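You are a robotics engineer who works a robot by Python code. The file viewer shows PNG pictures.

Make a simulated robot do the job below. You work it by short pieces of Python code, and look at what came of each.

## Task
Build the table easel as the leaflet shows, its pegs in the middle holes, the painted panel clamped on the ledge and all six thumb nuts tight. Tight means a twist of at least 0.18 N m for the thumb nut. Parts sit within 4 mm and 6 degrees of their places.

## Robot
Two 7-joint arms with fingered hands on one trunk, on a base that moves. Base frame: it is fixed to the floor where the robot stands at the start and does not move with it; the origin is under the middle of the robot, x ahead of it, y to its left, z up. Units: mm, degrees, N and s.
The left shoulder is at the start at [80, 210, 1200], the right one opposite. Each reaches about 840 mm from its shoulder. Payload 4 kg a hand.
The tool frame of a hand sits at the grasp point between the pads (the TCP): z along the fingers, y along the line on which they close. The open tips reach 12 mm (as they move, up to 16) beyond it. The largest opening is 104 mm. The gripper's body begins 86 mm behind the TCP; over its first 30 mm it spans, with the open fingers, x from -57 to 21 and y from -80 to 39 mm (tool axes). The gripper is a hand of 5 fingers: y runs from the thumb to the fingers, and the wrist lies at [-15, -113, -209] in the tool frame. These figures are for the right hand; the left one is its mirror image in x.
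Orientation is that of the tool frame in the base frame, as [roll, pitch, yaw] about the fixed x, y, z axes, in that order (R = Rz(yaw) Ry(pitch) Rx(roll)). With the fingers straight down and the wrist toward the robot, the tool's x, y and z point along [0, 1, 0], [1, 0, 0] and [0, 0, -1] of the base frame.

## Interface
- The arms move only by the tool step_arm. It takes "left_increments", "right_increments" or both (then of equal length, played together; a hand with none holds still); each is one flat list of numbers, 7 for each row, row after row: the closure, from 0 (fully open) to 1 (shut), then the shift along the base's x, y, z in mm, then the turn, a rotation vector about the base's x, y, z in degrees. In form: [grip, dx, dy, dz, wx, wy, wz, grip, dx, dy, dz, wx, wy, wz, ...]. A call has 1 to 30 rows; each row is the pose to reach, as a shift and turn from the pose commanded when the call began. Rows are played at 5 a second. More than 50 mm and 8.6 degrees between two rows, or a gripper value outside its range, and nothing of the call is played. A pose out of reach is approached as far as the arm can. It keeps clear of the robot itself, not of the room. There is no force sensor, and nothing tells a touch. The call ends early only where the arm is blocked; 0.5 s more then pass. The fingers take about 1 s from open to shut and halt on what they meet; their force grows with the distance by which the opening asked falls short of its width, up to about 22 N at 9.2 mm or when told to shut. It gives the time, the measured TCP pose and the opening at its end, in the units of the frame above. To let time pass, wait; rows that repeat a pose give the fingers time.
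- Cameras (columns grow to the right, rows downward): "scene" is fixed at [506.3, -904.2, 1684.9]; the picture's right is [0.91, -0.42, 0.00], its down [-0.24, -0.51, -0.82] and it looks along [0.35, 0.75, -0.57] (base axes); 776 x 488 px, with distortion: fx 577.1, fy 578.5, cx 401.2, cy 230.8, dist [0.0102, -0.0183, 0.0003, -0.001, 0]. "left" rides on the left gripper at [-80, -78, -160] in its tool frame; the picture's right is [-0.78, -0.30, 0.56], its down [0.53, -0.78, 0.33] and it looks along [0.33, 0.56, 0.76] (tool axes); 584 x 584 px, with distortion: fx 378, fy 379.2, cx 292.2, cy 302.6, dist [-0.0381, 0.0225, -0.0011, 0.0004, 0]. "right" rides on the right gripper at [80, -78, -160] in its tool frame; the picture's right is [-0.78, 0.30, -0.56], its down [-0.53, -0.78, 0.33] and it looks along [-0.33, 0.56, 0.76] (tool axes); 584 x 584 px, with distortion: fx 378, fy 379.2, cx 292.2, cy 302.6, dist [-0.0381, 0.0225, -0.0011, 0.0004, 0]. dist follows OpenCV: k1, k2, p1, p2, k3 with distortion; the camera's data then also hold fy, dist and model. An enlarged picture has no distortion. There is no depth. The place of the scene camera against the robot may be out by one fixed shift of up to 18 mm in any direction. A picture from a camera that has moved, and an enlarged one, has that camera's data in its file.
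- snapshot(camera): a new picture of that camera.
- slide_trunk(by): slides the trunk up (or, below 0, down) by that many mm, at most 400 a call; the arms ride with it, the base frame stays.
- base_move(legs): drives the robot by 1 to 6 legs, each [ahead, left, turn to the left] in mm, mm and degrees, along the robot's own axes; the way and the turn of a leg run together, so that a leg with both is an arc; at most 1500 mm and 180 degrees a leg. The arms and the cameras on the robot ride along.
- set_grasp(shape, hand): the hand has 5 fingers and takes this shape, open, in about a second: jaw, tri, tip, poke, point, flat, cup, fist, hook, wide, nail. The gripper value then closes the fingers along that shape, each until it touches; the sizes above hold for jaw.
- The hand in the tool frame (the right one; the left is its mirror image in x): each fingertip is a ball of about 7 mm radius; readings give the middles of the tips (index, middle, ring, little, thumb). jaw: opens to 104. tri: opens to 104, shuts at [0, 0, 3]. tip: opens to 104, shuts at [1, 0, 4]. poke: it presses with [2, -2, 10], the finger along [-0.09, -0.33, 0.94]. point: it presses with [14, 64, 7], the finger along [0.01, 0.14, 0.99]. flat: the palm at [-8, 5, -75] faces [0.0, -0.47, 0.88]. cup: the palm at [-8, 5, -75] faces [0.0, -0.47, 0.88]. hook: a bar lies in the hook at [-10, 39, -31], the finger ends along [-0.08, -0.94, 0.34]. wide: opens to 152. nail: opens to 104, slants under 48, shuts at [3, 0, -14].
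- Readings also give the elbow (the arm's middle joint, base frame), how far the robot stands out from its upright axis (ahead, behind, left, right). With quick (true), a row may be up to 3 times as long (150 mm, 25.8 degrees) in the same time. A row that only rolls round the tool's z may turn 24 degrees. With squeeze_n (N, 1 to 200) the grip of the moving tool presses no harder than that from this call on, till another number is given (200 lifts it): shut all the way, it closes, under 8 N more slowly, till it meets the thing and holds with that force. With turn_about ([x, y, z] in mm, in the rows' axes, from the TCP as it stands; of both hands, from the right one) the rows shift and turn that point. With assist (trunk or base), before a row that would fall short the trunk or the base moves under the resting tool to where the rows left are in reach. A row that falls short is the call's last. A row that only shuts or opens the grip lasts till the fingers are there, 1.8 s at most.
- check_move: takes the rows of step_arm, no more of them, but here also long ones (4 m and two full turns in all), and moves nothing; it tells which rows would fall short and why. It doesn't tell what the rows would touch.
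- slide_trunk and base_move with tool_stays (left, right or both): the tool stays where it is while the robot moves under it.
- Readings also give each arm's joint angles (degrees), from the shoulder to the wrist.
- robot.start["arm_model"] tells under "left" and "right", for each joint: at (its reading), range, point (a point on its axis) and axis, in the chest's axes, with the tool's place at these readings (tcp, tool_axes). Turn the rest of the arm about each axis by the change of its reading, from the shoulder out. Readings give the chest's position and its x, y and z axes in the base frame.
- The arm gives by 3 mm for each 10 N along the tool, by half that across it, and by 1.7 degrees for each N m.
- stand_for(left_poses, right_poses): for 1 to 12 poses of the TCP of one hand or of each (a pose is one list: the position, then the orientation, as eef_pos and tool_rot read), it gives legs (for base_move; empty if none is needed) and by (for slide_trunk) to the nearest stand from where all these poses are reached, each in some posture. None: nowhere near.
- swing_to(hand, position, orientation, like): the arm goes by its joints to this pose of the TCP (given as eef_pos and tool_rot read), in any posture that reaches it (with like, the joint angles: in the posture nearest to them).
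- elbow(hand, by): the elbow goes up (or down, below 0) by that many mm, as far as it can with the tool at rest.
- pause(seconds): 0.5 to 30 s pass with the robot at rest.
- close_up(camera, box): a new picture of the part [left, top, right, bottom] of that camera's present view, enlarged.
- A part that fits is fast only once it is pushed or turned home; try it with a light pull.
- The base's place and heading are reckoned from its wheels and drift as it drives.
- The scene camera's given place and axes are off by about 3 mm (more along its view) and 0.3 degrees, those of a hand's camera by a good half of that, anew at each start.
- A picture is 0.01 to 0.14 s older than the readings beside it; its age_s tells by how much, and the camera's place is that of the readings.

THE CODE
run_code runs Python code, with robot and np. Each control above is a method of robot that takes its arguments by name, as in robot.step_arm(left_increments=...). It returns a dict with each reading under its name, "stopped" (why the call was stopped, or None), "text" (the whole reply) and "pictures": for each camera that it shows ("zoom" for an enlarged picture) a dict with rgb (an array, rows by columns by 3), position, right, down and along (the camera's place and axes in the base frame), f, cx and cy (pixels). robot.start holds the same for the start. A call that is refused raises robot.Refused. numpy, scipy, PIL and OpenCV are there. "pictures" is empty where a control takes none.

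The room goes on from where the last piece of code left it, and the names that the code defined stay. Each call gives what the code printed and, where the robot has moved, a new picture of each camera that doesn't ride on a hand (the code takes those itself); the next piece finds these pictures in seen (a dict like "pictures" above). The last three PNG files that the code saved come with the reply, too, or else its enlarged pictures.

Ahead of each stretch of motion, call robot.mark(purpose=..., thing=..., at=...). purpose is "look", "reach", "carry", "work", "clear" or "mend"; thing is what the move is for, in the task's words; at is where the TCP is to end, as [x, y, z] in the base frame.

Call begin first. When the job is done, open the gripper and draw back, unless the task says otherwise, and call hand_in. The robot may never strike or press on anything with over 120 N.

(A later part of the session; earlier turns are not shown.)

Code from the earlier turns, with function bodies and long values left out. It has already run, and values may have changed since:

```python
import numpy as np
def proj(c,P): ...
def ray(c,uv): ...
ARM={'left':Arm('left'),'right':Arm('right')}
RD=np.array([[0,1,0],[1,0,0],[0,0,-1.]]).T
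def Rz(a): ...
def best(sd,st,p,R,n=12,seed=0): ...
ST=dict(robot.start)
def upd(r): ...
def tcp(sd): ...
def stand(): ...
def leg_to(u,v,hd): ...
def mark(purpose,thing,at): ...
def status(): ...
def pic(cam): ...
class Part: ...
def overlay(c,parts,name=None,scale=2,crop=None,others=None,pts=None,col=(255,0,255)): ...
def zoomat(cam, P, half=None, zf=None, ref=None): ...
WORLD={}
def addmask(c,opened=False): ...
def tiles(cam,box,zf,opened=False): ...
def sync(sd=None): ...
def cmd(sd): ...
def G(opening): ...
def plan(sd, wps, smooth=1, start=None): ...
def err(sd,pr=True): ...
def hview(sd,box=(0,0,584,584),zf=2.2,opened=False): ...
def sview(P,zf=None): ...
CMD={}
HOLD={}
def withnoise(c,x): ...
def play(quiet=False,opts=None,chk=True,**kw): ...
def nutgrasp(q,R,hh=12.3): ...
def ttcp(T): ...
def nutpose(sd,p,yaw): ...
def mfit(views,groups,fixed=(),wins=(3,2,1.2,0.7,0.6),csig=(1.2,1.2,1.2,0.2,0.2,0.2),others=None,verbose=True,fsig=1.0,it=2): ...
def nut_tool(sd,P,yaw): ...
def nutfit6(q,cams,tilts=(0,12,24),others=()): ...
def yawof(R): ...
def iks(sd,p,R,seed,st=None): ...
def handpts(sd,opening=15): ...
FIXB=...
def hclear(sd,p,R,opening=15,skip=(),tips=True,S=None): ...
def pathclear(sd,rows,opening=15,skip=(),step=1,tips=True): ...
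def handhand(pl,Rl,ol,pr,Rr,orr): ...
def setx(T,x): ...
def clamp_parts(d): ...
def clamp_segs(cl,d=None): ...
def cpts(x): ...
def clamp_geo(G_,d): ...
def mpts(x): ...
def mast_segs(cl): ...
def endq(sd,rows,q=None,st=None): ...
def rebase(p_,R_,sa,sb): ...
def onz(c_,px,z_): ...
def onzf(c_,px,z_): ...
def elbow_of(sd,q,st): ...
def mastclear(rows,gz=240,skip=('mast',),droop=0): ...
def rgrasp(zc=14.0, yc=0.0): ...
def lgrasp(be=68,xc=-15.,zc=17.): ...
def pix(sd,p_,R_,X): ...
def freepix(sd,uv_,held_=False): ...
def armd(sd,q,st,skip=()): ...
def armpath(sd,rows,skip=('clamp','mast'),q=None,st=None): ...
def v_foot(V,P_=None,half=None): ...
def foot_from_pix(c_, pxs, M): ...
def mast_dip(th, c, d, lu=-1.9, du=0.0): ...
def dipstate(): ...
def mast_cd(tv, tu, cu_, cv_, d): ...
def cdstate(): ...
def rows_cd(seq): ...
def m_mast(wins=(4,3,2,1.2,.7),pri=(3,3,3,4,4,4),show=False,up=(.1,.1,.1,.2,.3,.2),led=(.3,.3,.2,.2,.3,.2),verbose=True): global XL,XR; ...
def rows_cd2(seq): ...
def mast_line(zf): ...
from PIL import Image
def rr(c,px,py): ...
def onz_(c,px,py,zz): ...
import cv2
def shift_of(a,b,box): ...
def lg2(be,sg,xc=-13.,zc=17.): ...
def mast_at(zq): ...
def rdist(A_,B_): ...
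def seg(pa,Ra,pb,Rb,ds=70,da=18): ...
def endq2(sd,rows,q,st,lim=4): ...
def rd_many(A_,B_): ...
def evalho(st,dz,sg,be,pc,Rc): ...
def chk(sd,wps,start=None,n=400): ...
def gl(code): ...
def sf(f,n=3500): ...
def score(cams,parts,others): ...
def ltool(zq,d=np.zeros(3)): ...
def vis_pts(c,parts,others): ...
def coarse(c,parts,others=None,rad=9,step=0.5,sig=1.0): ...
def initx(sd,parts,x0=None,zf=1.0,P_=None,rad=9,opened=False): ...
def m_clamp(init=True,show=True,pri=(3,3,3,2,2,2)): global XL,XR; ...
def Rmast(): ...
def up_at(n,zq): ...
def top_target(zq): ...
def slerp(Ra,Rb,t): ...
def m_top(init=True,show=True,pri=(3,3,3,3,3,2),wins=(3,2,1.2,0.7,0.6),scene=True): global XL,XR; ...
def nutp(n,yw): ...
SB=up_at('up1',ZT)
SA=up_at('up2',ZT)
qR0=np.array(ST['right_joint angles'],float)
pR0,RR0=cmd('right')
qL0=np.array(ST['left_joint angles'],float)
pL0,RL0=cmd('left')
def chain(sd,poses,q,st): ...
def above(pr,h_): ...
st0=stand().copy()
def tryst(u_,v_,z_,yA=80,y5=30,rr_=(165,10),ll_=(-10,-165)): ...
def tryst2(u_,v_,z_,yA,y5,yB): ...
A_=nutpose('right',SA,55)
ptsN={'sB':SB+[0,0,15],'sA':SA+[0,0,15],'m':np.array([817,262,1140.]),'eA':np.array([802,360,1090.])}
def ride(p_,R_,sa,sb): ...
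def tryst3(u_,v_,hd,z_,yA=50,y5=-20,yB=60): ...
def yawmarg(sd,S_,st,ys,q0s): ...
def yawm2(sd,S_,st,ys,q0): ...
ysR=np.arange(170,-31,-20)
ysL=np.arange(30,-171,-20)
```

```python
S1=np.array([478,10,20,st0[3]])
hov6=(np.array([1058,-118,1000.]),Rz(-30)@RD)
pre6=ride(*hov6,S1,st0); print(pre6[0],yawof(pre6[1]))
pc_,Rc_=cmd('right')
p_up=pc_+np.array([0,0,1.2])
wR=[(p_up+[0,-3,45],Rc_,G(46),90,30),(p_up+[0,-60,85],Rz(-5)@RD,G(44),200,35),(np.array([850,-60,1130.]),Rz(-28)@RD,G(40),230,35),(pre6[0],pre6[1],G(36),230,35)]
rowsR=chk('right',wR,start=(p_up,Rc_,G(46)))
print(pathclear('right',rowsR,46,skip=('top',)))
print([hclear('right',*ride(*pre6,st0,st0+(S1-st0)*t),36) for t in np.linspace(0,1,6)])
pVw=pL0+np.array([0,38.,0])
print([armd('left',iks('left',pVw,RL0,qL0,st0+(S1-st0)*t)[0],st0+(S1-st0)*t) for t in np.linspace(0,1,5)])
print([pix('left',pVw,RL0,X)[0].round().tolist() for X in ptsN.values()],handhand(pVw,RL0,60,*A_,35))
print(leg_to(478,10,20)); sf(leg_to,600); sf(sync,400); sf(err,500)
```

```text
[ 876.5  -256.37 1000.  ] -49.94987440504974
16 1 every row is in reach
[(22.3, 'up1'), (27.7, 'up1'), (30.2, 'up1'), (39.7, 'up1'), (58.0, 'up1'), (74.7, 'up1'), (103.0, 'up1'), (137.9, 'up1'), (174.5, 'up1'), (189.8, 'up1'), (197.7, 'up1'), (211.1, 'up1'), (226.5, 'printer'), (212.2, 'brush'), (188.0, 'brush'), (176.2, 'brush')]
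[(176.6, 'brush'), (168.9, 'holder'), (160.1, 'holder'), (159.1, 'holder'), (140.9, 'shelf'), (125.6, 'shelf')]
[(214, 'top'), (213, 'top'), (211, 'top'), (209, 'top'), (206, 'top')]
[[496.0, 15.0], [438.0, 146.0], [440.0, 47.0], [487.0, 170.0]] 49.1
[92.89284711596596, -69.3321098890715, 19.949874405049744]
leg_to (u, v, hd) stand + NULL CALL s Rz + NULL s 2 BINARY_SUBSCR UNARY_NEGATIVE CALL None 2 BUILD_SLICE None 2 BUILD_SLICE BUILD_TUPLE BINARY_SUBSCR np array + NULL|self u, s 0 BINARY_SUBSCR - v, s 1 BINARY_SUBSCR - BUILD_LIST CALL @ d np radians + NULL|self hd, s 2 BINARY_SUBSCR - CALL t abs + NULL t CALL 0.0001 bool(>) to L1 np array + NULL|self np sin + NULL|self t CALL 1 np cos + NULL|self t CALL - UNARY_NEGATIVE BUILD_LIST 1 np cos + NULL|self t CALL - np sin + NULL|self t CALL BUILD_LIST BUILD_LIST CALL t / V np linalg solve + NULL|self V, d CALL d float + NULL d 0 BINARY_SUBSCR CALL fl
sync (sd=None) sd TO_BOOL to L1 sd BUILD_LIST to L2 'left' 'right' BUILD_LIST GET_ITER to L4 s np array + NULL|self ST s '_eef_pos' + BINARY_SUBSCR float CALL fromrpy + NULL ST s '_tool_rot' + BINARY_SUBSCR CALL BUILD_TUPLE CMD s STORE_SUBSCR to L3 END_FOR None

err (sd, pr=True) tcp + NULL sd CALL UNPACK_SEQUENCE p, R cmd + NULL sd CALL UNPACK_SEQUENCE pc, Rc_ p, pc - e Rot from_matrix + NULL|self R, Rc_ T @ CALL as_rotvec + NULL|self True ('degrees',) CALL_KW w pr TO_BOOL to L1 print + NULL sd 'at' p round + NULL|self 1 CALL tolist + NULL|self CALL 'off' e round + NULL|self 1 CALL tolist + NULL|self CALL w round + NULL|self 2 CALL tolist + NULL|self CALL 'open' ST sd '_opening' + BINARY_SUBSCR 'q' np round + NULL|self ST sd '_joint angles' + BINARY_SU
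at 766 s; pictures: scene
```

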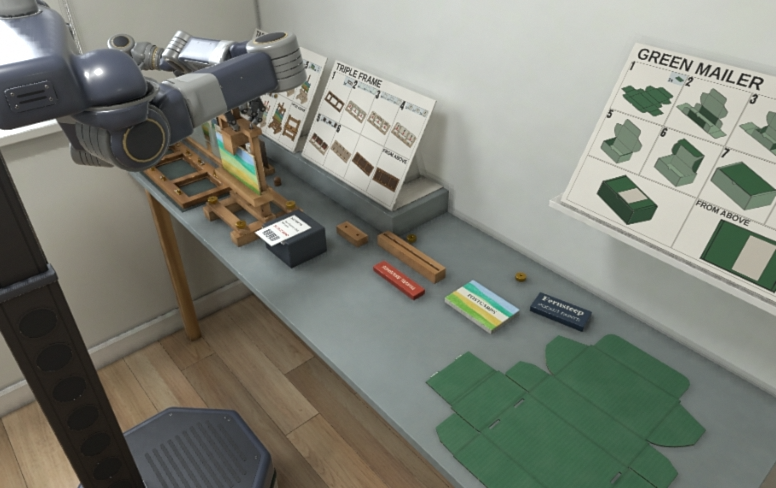

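```python
mark('clear','top bar',wR[1][0])
r=play(right=[(p_up,Rc_,1.0),(p_up,Rc_,G(46))],opts=dict(squeeze_n=10))
HOLD.pop('right',None)
V_=m_top(init=False,show=False,pri=(1,1,.5,.5,.5,.5))
RVw=Rz(-6)@RL0
rowsL=plan('left',[(pVw,RVw,G(40),40,10)])
mark('reach','thumb nut',nutp('nut6',-30)[0])
r=play(right=plan('right',wR),left=rowsL)
def basemove2(legs,stay):
    keep=CMD[stay]
    x0,y0,h0=ST['robot x, y, heading']
    r=upd(robot.base_move(legs=[[float(v) for v in l] for l in legs],tool_stays=stay))
    x1,y1,h1=ST['robot x, y, heading']; D=Rz(h1-h0)
    for sd in CMD:
        if sd!=stay:
            p,R=CMD[sd]; CMD[sd]=(D@(p-[x0,y0,0])+[x1,y1,0],D@R)
        err(sd)
    print('stand',stand(),r['stopped']); return r
r=basemove2([leg_to(478,10,20)],'left')
status()
```

```text
right at [822.5, 215.5, 1094.6] off [3.0, -1.6, 2.4] [-0.3, -0.07, -0.11] open 46.4 q [-12, 96, -98, 85, 58, -86, 103] t 768.0
  left [-4.09, -1.68, -4.37, -0.1, 0.02, -0.29] {'top': (363, 0.07), 'mast': (176, 0.11), 'clamp': (165, 0.06), 'panel': (53, 0.04), 'up1': (17, 0.1), 'up2': (73, 0.08)}
  right [3.92, -6.46, 0.45, -0.27, -0.39, -0.3] {'top': (359, 0.07), 'mast': (152, 0.09), 'clamp': (309, 0.08), 'panel': (105, 0.07), 'up2': (58, 0.05), 'ledge': (166, 0.28), 'footA': (31, 0.11), 'bar1': (64, 0.22), 'nut3': (20, 0.48), 'footB': (36, 0.07), 'bar2': (63, 0.23), 'nut2': (29, 0.37), 'up1': (24, 0.07), 'nut1': (151, 0.25)}
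  scene [0.0, 0.0, 0.0, 0.0, 0.0, 0.0] {'top': (97, 0.15), 'mast': (14, 0.23), 'clamp': (103, 0.22), 'panel': (47, 0.14), 'up1': (33, 0.11), 'up2': (9, 0.34)}
   top [818.36, 262.11, 1085.12] [0.02, -0.68, -0.55] d [-0.03, -0.42, 0.13, 0.05, 0.14, 0.01] sd [0.1, 0.2, 0.1, 0.07, 0.13, 0.06]
   mast [822.12, 261.07, 835.44] [-0.96, 0.31, 89.57] d [0.0, 0.03, 0.06, -0.02, -0.01, 0.1] sd [0.19, 0.19, 0.11, 0.06, 0.04, 0.28]
   clamp [818.18, 262.2, 1037.15] [-0.44, 0.58, -0.43] d [0.06, -0.02, -0.28, 0.19, 0.04, 0.07] sd [0.07, 0.15, 0.1, 0.1, 0.07, 0.1]
   panel [805.98, 260.41, 907.93] [0.08, -1.88, -0.22] d [-0.05, 0.01, 0.04, 0.02, -0.08, -0.08] sd [0.1, 0.13, 0.13, 0.08, 0.07, 0.05]
   up1 [822.61, 180.73, 804.69] [-0.42, -0.98, -0.33] d [0.01, 0.02, 0.0, -0.06, 0.04, 0.02] sd [0.1, 0.1, 0.1, 0.05, 0.03, 0.2]
   up2 [823.36, 340.79, 804.67] [-0.33, -0.96, -0.55] d [-0.01, -0.01, -0.0, 0.06, -0.01, 0.01] sd [0.1, 0.09, 0.1, 0.04, 0.03, 0.2]
   B z 1085.1 hole-post [-0.2 -1. ]   M z 1085.1 hole-post [ 0.4 -0.3]   A z 1085.1 hole-post [ 0.5 -0. ]  rot [ 0.  -0.7 -0.6]
right at [881.4, -255.5, 1002.8] off [4.9, 0.8, 2.8] [-0.21, 0.09, 0.2] open 37.8 q [54, 89, -111, 100, 47, -78, 108] t 772.3
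left at [865.5, 491.2, 1119.1] off [7.5, 2.2, -1.9] [-0.32, -0.05, 0.09] open 39.6 q [63, 44, -13, 67, 92, -104, -93] t 772.3
left at [870.2, 487.9, 1120.0] off [12.2, -1.1, -1.0] [0.0, -0.19, -0.64] open 39.6 q [49, 48, -16, 61, 95, -107, -96] t 775.7
right at [1060.1, -122.4, 1002.5] off [1.9, -3.0, 2.5] [-0.26, 0.15, -0.1] open 37.8 q [54, 89, -111, 101, 47, -78, 108] t 775.7
stand [ 479.22   13.14   19.55 1312.  ] None
left [ 870.16  487.86 1120.  ] rot [ -0.62 -46.59 -59.55] open 39.6 tri q [49, 48, -16, 61, 95, -107, -96] elb [555.0, 439.0, 1102.0]
right [1060.05 -122.45 1002.5 ] rot [ -0.29   0.08 -30.55] open 37.8 tri q [54, 89, -111, 101, 47, -78, 108] elb [862.0, -341.0, 1317.0]
stand [ 479.22   13.14   19.55 1312.  ] t 775.7
at 776 s; pictures: scene, 6927_zoom.png, 6928_zoom.png, 6929_zoom.png
```

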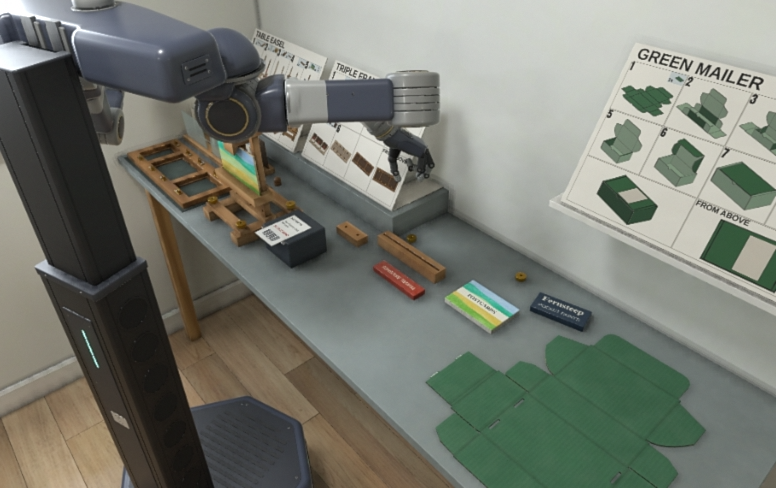

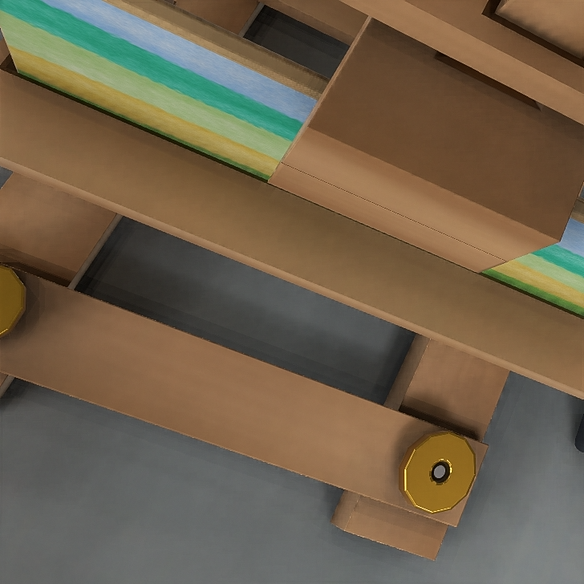

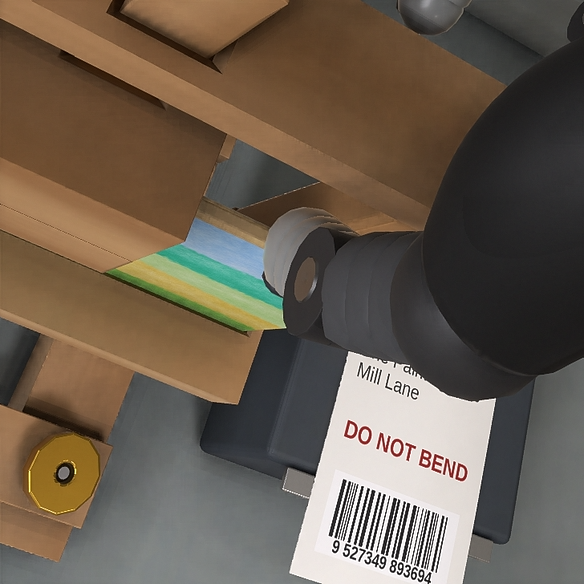

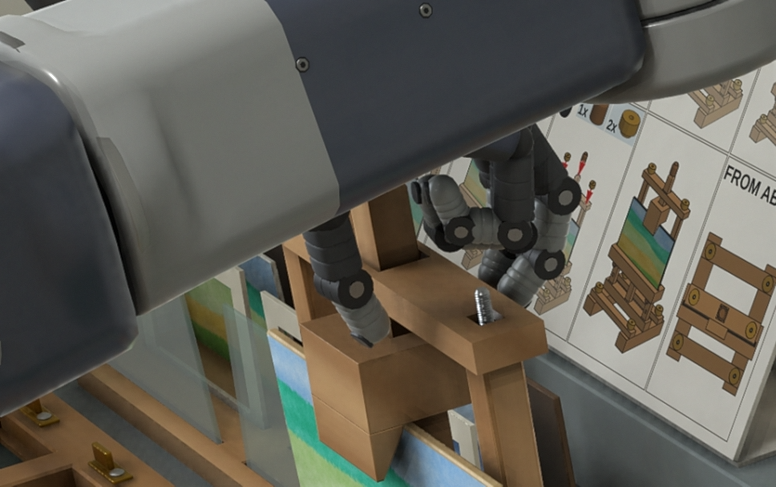

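```python
TOPN=['mast','up1','up2','panel','clamp','top']
XL=initx('left',[WORLD[n] for n in TOPN],P_=np.array([818,280,1080.]),zf=2.0,rad=22)
TBL=['holder','brush','pegblock','nut6','cards']
XR=initx('right',[WORLD[n] for n in TBL],rad=22,opened=True)
TL_=setx(tiles('left',[280,0,584,330],3.2),XL); TR_=setx(hview('right',opened=True),XR)
V=mfit([TL_,TR_],[],fixed=TOPN+TBL+['ledge','printer'],wins=(5,3,2,1.2,0.7,0.6),csig=(10,10,10,1,1,1))
XL=np.array(V[0][0]['x']);XR=np.array(V[1][0]['x'])
overlay(withnoise(pic('left'),XL),[WORLD[n] for n in TOPN],'a.png',scale=1.6)
overlay(withnoise(pic('right'),XR),[WORLD[n] for n in TBL+['nut5','paints']],'b.png',scale=1.6)
print(ttcp(V[0])[0]-cmd('left')[0],ttcp(V[1])[0]-cmd('right')[0])
```

```text
init left [-4.6  1.  -2.7  0.   0.   0. ] 4.98 0.58
  init right [ 3.1 -4.3  1.8  0.   0.   0. ] 7.03 1.57
  left [-4.26, -0.39, -3.52, -0.02, -0.13, -0.21] {'mast': (176, 0.12), 'up2': (100, 0.19), 'top': (402, 0.05), 'up1': (15, 0.34), 'panel': (92, 0.05), 'clamp': (182, 0.1), 'cards': (10, 0.1), 'holder': (26, 0.08)}
  right [3.38, -5.06, 0.69, -0.05, -0.03, -0.12] {'nut6': (208, 0.04), 'holder': (72, 0.12), 'brush': (149, 0.07), 'pegblock': (25, 0.21), 'cards': (44, 0.09)}
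[ 5.89  0.37 -1.04] [-1.77  1.57  3.96]
at 776 s; pictures: a.png, b.png
```

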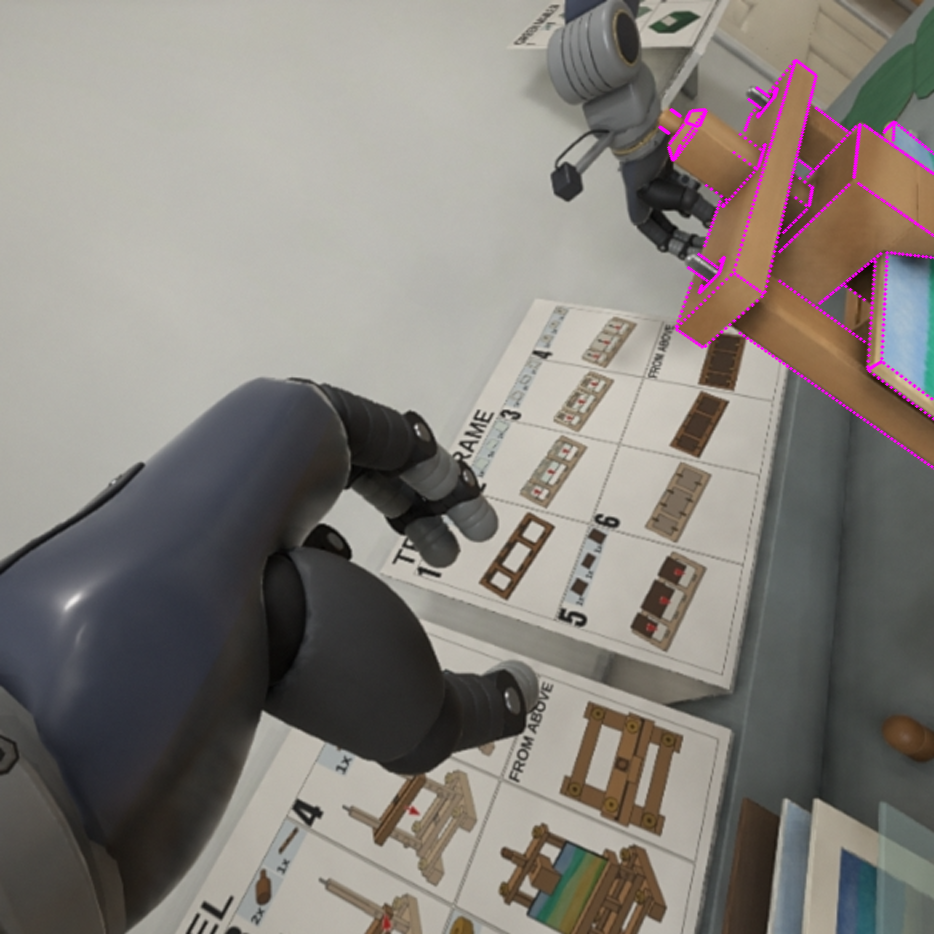

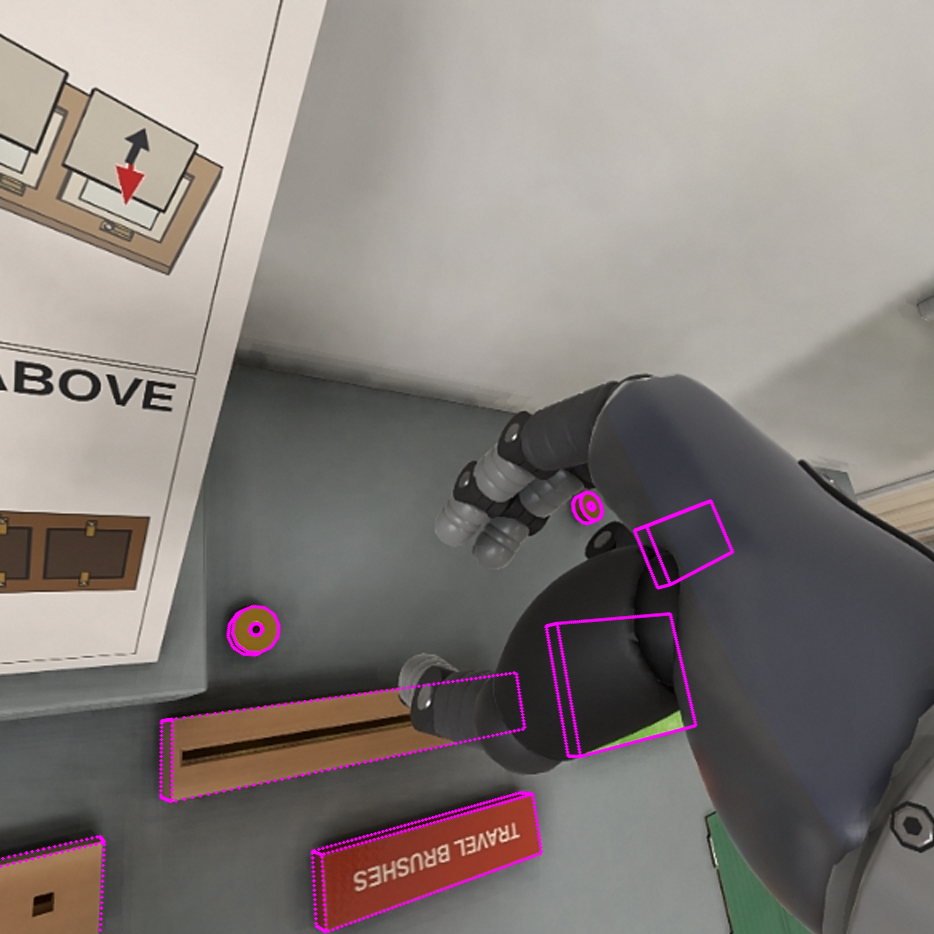

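```python
c=withnoise(pic('right'),XR)
def onzp(c,px,zq):
    d=ray(c,np.array([px],float))[0]; return c['position']+d*(zq-c['position'][2])/d[2]
def f16(x,y): return [(x+.5)/1.6-.5,(y+.5)/1.6-.5]
print('shelf corner',onzp(c,f16(205,692),869),'shelf edge',onzp(c,f16(204,490),869),'leaflet corner',onzp(c,f16(160,660),869))
zc_=withnoise(zoomat('right',np.array([1060,-85,850.]),zf=3.5),XR)
Pl=[[1046,-70,869],[1100,-70,869],[1046,-40,869],[1046,-70,800]]
overlay(zc_,[WORLD['nut6'],WORLD['holder']],'a.png',scale=1.6,pts=np.array(Pl,float))
d=ray(c,np.array([f16(327,0)],float))[0]
lc=onzp(c,f16(160,660),869)
t=(lc[1]-c['position'][1])/d[1]; print('leaflet edge pt if same v',c['position']+t*d, c['position'])
```

```text
shelf corner [1043.46  -70.65  869.  ] shelf edge [1136.84  -70.58  869.  ] leaflet corner [1058.61  -52.49  869.  ]
leaflet edge pt if same v [1183.77  -52.49 1076.35] [1032.12   -8.28 1162.2 ]
at 776 s; pictures: a.png
```

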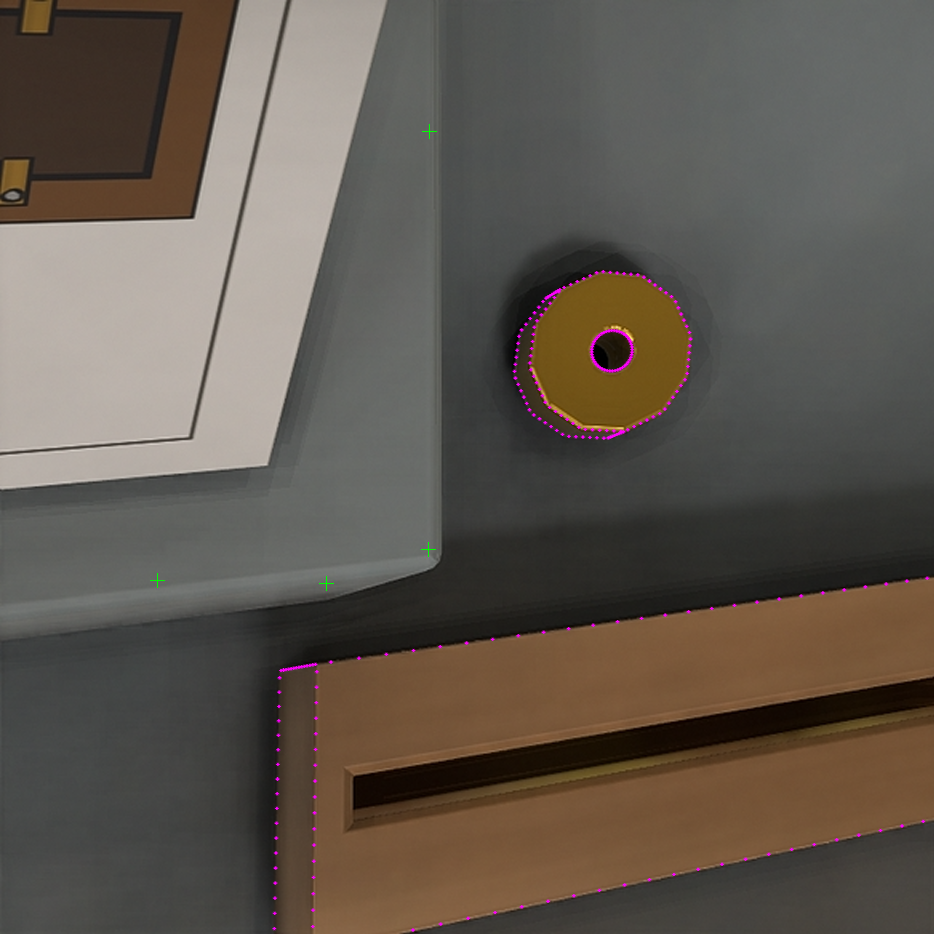

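```python
FIXB['shelf']=([1043,-71.7,800],[1252,800,869])
pt_,Rt_=ttcp(V[1])
cS=sview(pt_+[0,0,35],6)
im=cv2.resize(cS['rgb'],None,fx=1.6,fy=1.6,interpolation=cv2.INTER_CUBIC)
HP=handpts('right',37.8); Pw=HP[:,:3]@Rt_.T+pt_
for P_,r_ in zip(Pw,HP[:,3]):
    u_=proj(cS,P_)[0]*1.6; rad=r_*cS['f']/((P_-cS['position'])@cS['along'])*1.6
    if r_<22: cv2.circle(im,(int(u_[0]),int(u_[1])),int(rad),(255,0,255),1,cv2.LINE_AA)
Image.fromarray(im).save('a.png')
print(ST['right_fingertips'])
```

```text
[[9.3, 24.8, 3.8], [-8.9, 24.7, 3.2], [-25.5, -7.5, -54.6], [-35.7, -7.4, -61.4], [0.2, -26.3, 3.1]]
at 776 s; pictures: a.png
```

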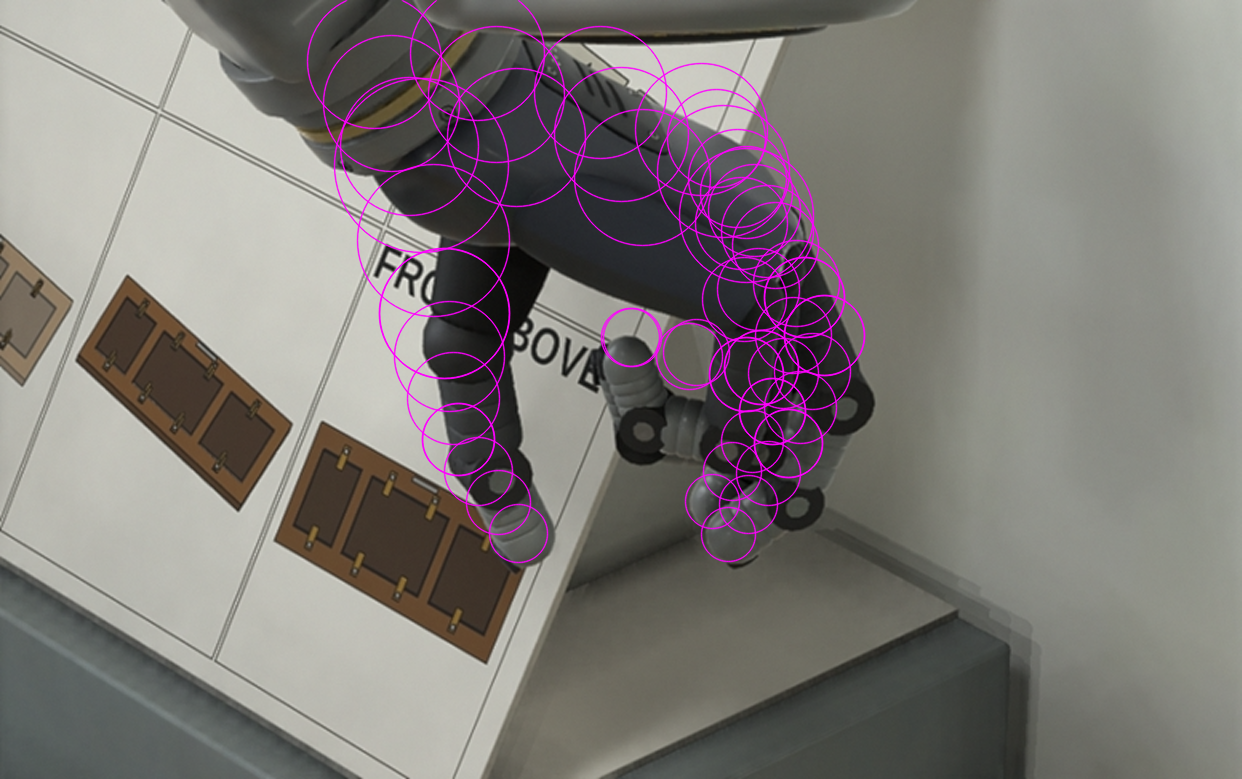

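```python
def handpts(sd,opening=15):
    o=opening/2+7; S=[]
    def cap(a,b,r0,r1,n):
        for t in np.linspace(0,1,n): S.append(np.r_[np.array(a,float)*(1-t)+np.array(b,float)*t,r0*(1-t)+r1*t])
    for x in (8.5,-9):
        cap([x,o-1,4],[x,o+17,-14],7.5,8.5,4); cap([x,o+17,-14],[x*1.2,o+25,-44],8.5,10,4); cap([x*1.2,o+25,-44],[x*1.3,27,-92],10,12,4)
    cap([0,-o,3],[0,-o-11,-25],8,9.5,4); cap([0,-o-11,-25],[0,-o*0.5-29,-55],9.5,12.5,4); cap([0,-o*0.5-29,-55],[0,-40,-100],12.5,18,4)
    for x0,x1,dz in ((-25,-28,0),(-37,-45,-6)):
        cap([x0,-7,-58+dz],[x0-1,0,-37+dz],7.5,8.5,3); cap([x0-1,0,-37+dz],[x1,26,-38+dz],8.5,9,3); cap([x1,26,-38+dz],[x1-1,23,-95+dz],9,11,4)
    for x in (-42,-18,6):
        for y,z in ((20,-100),(-5,-112),(-35,-125),(-60,-125)): S.append(np.array([x,y,z,16.]))
    cap([-15,-55,-150],[-15,-113,-209],36,48,4); S.append(np.array([80,-78,-160,28.])); cap([30,-75,-170],[70,-78,-165],12,12,3)
    S=np.array(S)
    if sd=='left': S[:,0]*=-1
    return S
print([(yw,)+hclear('right',*nutp('nut6',yw),34,skip=('nut6','table','leaf')) for yw in range(-40,21,5)])
g6,R6=nutp('nut6',-25)
pc_,Rc_=cmd('right'); offR=0.85*(pt_-pc_); Rn=R6@Rt_.T@Rc_
rows=chk('right',[(g6-offR+[0,-3,85],Rn,G(35),180,30),(g6-offR+[0,0,30],Rn,G(35),90,30)])
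print(pathclear('right',rows,35,skip=('leaf',)))
r=play(right=rows)
def m_pick(n,names,show=True,pri=(.7,.7,.1,.1,.1,8)):
    global XR
    TR_=setx(hview('right',opened=True),XR)
    V=mfit([TR_],[(n,pri)],fixed=names,wins=(3,2,1.2,0.7,0.6),csig=(3,3,3,.3,.3,.3))
    XR=np.array(V[0][0]['x']); pt_,Rt_=ttcp(V[0])
    print('true tcp',pt_.round(1),'nut in tool',(Rt_.T@(WORLD[n].p-pt_)).round(1),'tilt',(Rt_[:,2]*57.3)[:2].round(1))
    if show: overlay(withnoise(zoomat('right',WORLD[n].p+[0,0,15],zf=2),XR),[WORLD[k] for k in [n]+names],'a.png',scale=1.6)
    return pt_,Rt_
pt_,Rt_=m_pick('nut6',['holder','brush','pegblock','cards'])
```

```text
[(-40, -0.0, 'shelf'), (-35, 2.7, 'shelf'), (-30, 5.5, 'holder'), (-25, 4.4, 'holder'), (-20, 3.5, 'holder'), (-15, 2.8, 'holder'), (-10, 2.3, 'holder'), (-5, 2.0, 'holder'), (0, 1.9, 'holder'), (5, 2.0, 'holder'), (10, 2.3, 'holder'), (15, 2.7, 'holder'), (20, 1.0, 'shelf')]
8 1 every row is in reach
[(111.2, 'shelf'), (82.1, 'shelf'), (54.0, 'shelf'), (32.3, 'shelf'), (24.1, 'shelf'), (20.0, 'shelf'), (15.9, 'shelf'), (14.2, 'shelf')]
right at [1082.5, -114.6, 841.6] off [3.3, -3.0, 2.3] [-0.35, 0.27, -0.17] open 37.0 q [47, 70, -124, 78, 30, -60, 111] t 777.7
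  right [2.51, -3.73, -0.07, 0.05, -0.02, -0.13] {'nut6': (184, 0.07), 'holder': (122, 0.02), 'brush': (27, 0.04)}
   nut6 [1076.3, -109.61, 799.95] [-0.0, 0.0, 7.72] d [-0.08, -0.03, 0.0, -0.0, 0.0, 0.5] sd [0.14, 0.15, 0.1, 0.1, 0.1, 1.6]
true tcp [1077.9 -110.5  841.7] nut in tool [ 0.2 -1.6 41.7] tilt [-0.3 -0. ]
at 778 s; pictures: scene, a.png
```

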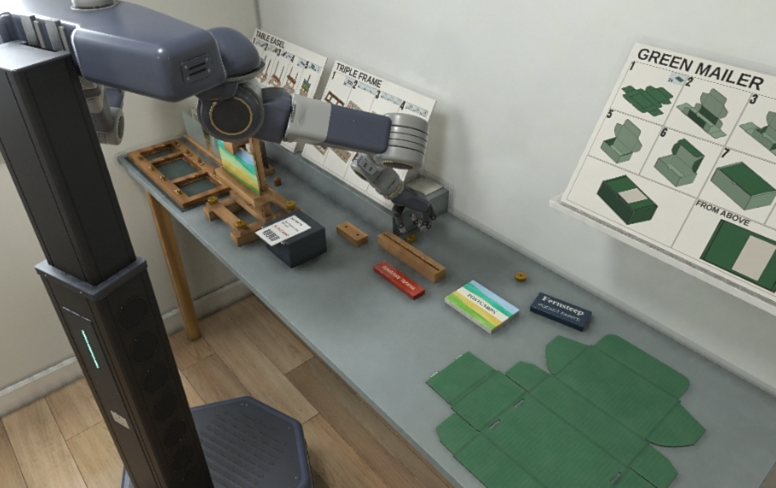

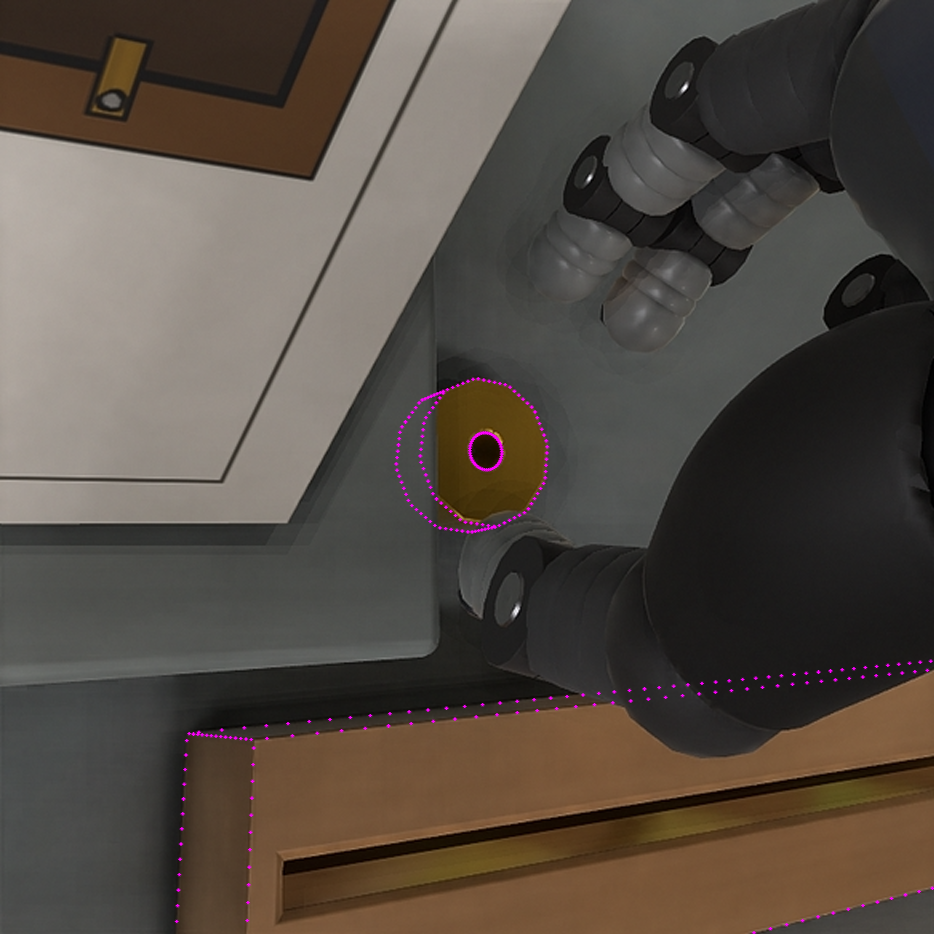

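```python
pc_,Rc_=cmd('right')
pg=pc_+(nutgrasp(WORLD['nut6'],Rt_,12.7)-pt_)
print(pg-pc_)
r=play(right=plan('right',[(pg+[0,0,14],Rc_,G(31.5),60,20),(pg,Rc_,G(31.5),40,20)]))
cS=sview(WORLD['nut6'].p+[0,0,25],6); Image.fromarray(cS['rgb']).save('b.png')
c=withnoise(zoomat('right',WORLD['nut6'].p+[0,0,15],zf=2),XR); overlay(c,[WORLD['nut6'],WORLD['holder']],'a.png',scale=1.6)
```

```text
[ -0.26   0.25 -29.03]
right at [1082.1, -114.6, 813.2] off [3.1, -3.3, 2.9] [-0.26, 0.23, -0.17] open 31.0 q [46, 66, -124, 73, 28, -58, 111] t 779.0
at 779 s; pictures: scene, b.png, a.png
```

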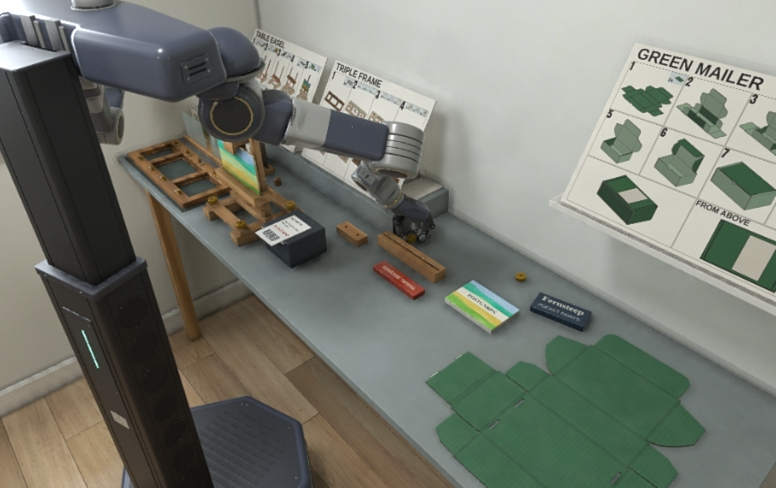

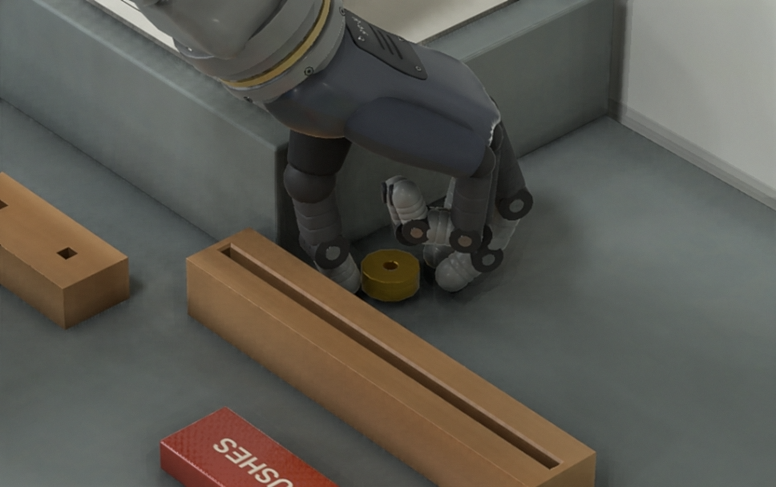

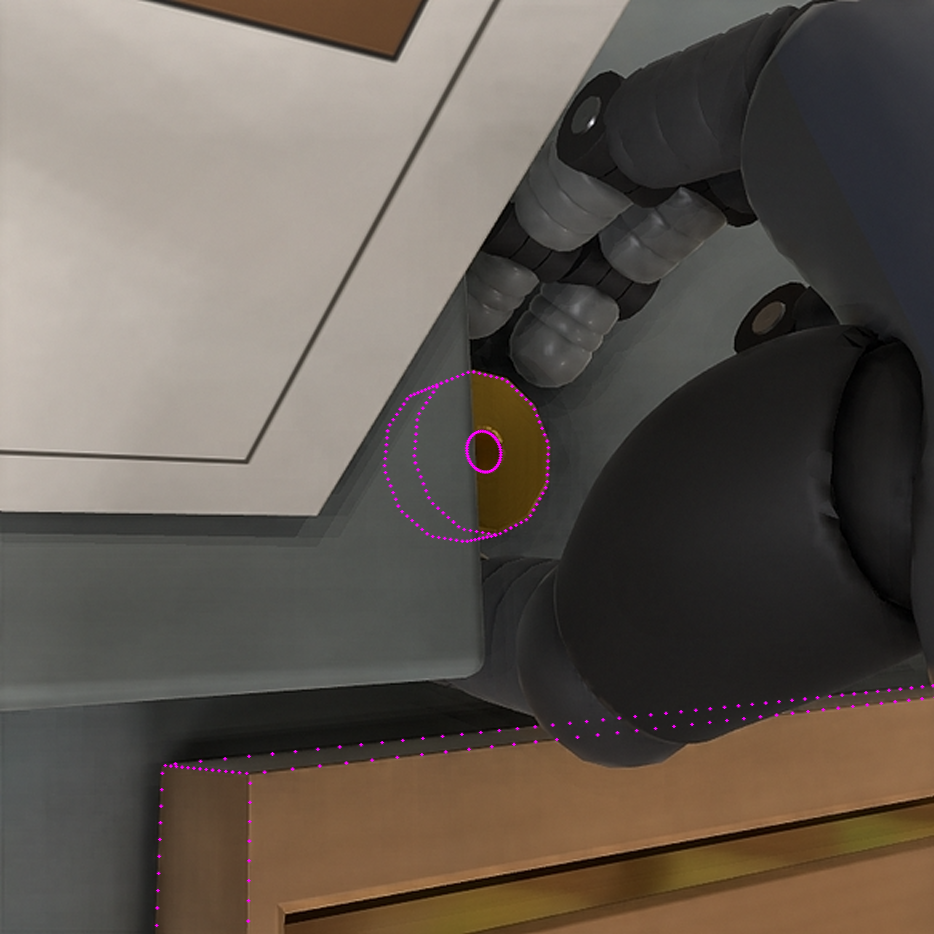

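```python
pc_,Rc_=cmd('right'); pg=pc_+[0,0,-0.4]
r=play(right=[(pg,Rc_,1.0),(pg,Rc_,1.0)],opts=dict(squeeze_n=10))
mark('carry','thumb nut',SA+[0,0,18])
r=play(right=plan('right',[(pg+[0,0,10],Rc_,1,40,20),(pg+[0,-3,80],Rc_,1,130,20)]),opts=dict(squeeze_n=10))
def nut_in_hand(sd,n,name='a.png',init=None):
    p_,R_=tcp(sd)
    pr0=np.array([0,-0.7,12.9]) if init is None else init
    q=Part(n,'nut',p_+R_@pr0,R=R_@RD.T)
    c=addmask(zoomat(sd,q.w([0,0,8]),zf=5))
    q=nutfit6(q,[c],tilts=(0,8))
    pr,Rr=R_.T@(q.p-p_),R_.T@q.R
    HOLD[sd]=(n,'nut',pr,Rr)
    print('in hand',pr.round(2),'axis',np.degrees(Rr[:2,2]).round(1),'tips',ST[sd+'_fingertips'][:2],ST[sd+'_fingertips'][4])
    overlay(c,[q],name,scale=1.5,others=[])
    return q
q=nut_in_hand('right','nut6')
```

```text
right at [1081.6, -114.0, 812.3] off [2.7, -2.7, 2.4] [-0.26, 0.23, -0.17] open 18.4 q [46, 66, -124, 73, 28, -58, 111] t 780.3
right at [1081.2, -116.0, 892.1] off [2.2, -1.7, 2.2] [-0.26, 0.23, -0.17] open 17.6 q [50, 77, -121, 86, 35, -65, 108] t 782.0
nut score 55
nut6 p=[1080.47, -118.56, 879.5] yaw=-28.77 zaxis=[0.3, -1.5] d [0.01, -0.04, -0.05, -0.06, 0.01, -0.04] sd [0.13, 0.33, 0.46, 0.46, 0.65, 1.16] [(65, 0.08)]
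in hand [-2.65  0.49 12.6 ] axis [-1.3  0.7] tips [[8.6, 15.7, 3.3], [-9.4, 15.9, 4.7]] [0.4, -17.1, 3.5]
at 782 s; pictures: scene, a.png
```

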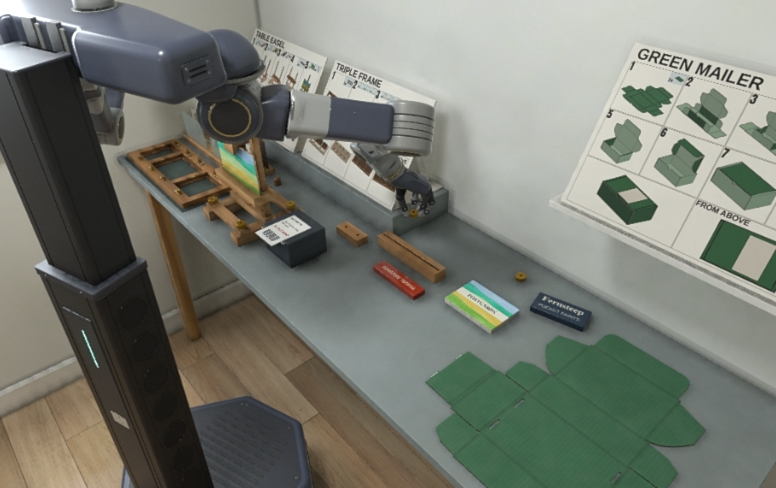

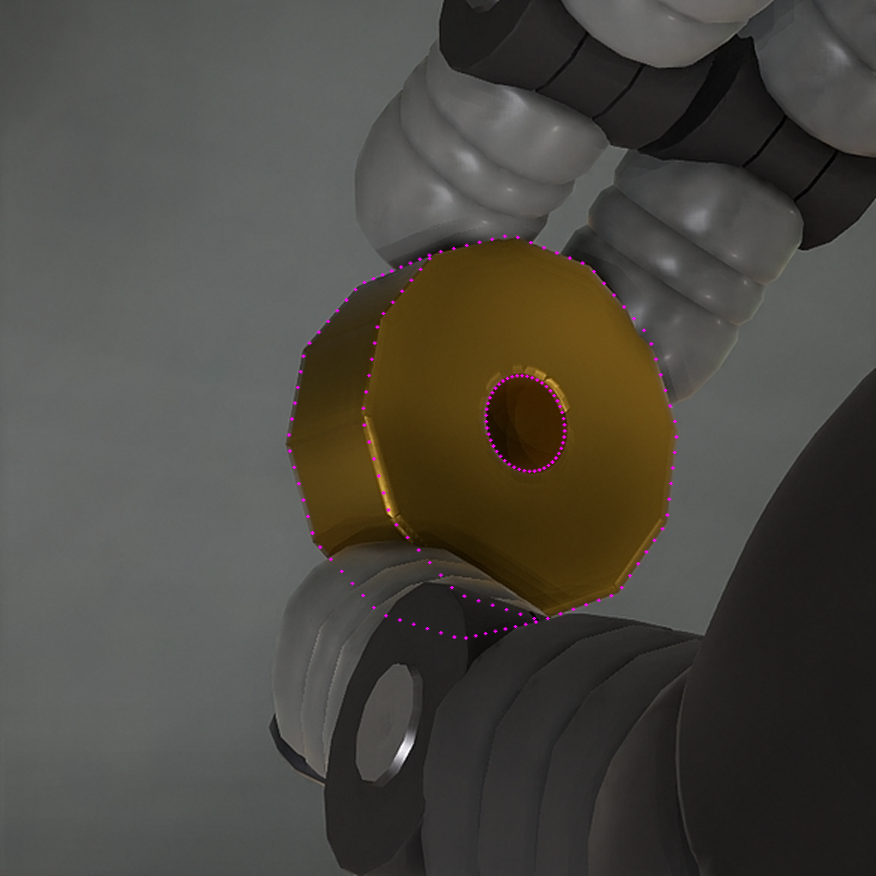

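```python
def stud_at(s,zq): 
    # stud axis: hole of the top bar, along the upright
    t=WORLD['top']; a=WORLD['up2' if s=='A' else 'up1']; h_=t.w([0,80.3 if s=='A' else -80.3,13.85]); u_=up_at(a.name,h_[2])
    p_=0.35*h_+0.65*u_
    return p_+a.R[:,2]*(zq-p_[2])
ZTIP=1113.0
pA,RA=nut_tool('right',stud_at('A',ZTIP+9),50)
offR=np.array([-1.5,0.5,3.0])
pc_,Rc_=cmd('right')
wps=[(np.array([1020,-50,1080.]),Rz(-5)@RD,1,230,35),(np.array([890,220,1205.]),Rz(35)@RD,1,230,35),(pA-offR+[8,-8,35],RA,1,150,30),(pA-offR,RA,1,70,30)]
rows=chk('right',wps)
print(pathclear('right',rows,25,skip=('nut6',)))
print(armpath('right',rows,skip=('nut6',)))
pl_,Rl_=tcp('left'); print([handhand(pl_-[6,0,0],Rl_,40,p_,R_,25) for p_,R_,g_ in rows[-6:]])
```

```text
20 1 every row is in reach
[(39.6, 'shelf'), (73.4, 'shelf'), (77.9, 'leaf'), (67.5, 'leaf'), (98.1, 'leaf'), (124.2, 'leaf'), (147.9, 'leaf'), (151.0, 'top'), (120.8, 'top'), (99.7, 'top'), (93.8, 'up1'), (91.6, 'mast'), (71.4, 'mast'), (53.7, 'mast'), (42.0, 'mast'), (41.3, 'mast'), (41.3, 'up2'), (29.6, 'up2'), (18.9, 'up2'), (13.7, 'up2')]
[(156, 'shelf'), (183, 'leaf'), (204, 'wleaf'), (194, 'leaf'), (208, 'wleaf'), (214, 'wleaf'), (203, 'top'), (192, 'top'), (186, 'up1'), (184, 'up1'), (188, 'up1'), (197, 'up1'), (187, 'mast'), (173, 'mast'), (162, 'mast'), (152, 'mast'), (143, 'mast'), (131, 'mast'), (118, 'mast'), (112, 'mast')]
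[122.8, 93.0, 69.6, 61.5, 57.0, 55.5]
at 782 s; pictures: scene
```

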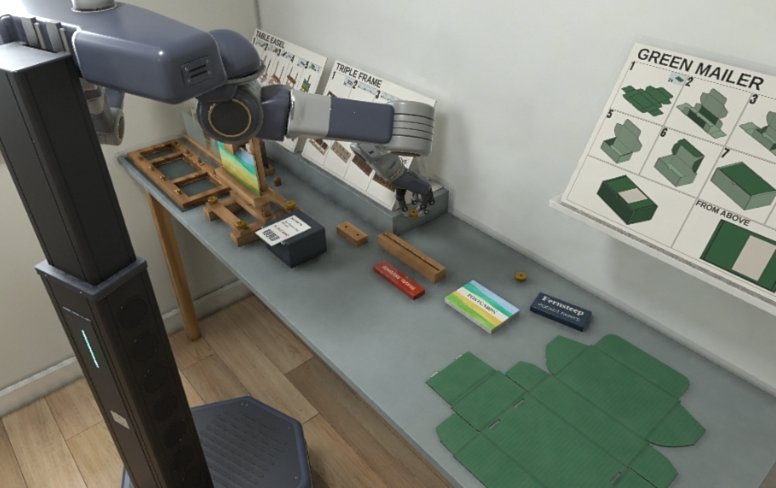

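```python
r=play(right=rows,opts=dict(squeeze_n=10))
XL=initx('left',[WORLD[n] for n in TOPN],x0=XL,P_=np.array([818,280,1080.]),zf=2.0,rad=6)
XR=initx('right',[WORLD[n] for n in TOPN+['ledge']],x0=np.r_[1,-2,0,0,0,0],rad=9)
pr_,Rr_=tcp('right')
WORLD['nut6']=Part('nut6','nut',pr_+Rr_@(XR[:3]+HOLD['right'][2]),R=Rr_@HOLD['right'][3])
EZ=[WORLD[n] for n in TOPN+['nut6']]
overlay(withnoise(pic('right'),XR),EZ,'a.png',scale=1.6); overlay(withnoise(zoomat('left',SA+[0,-10,15],zf=4),XL),EZ,'b.png',scale=1.6)
```

```text
right at [819.6, 341.6, 1133.3] off [2.2, -1.9, 1.7] [0.14, 0.01, 0.05] open 16.4 q [-11, 99, -94, 84, 64, -72, 69] t 787.1
  init left [-4.1  0.2 -3.9 -0.  -0.1 -0.2] 5.13 1.04
  init right [3.8 0.5 0.6 0.  0.  0. ] 5.7 1.86
at 787 s; pictures: scene, a.png, b.png
```

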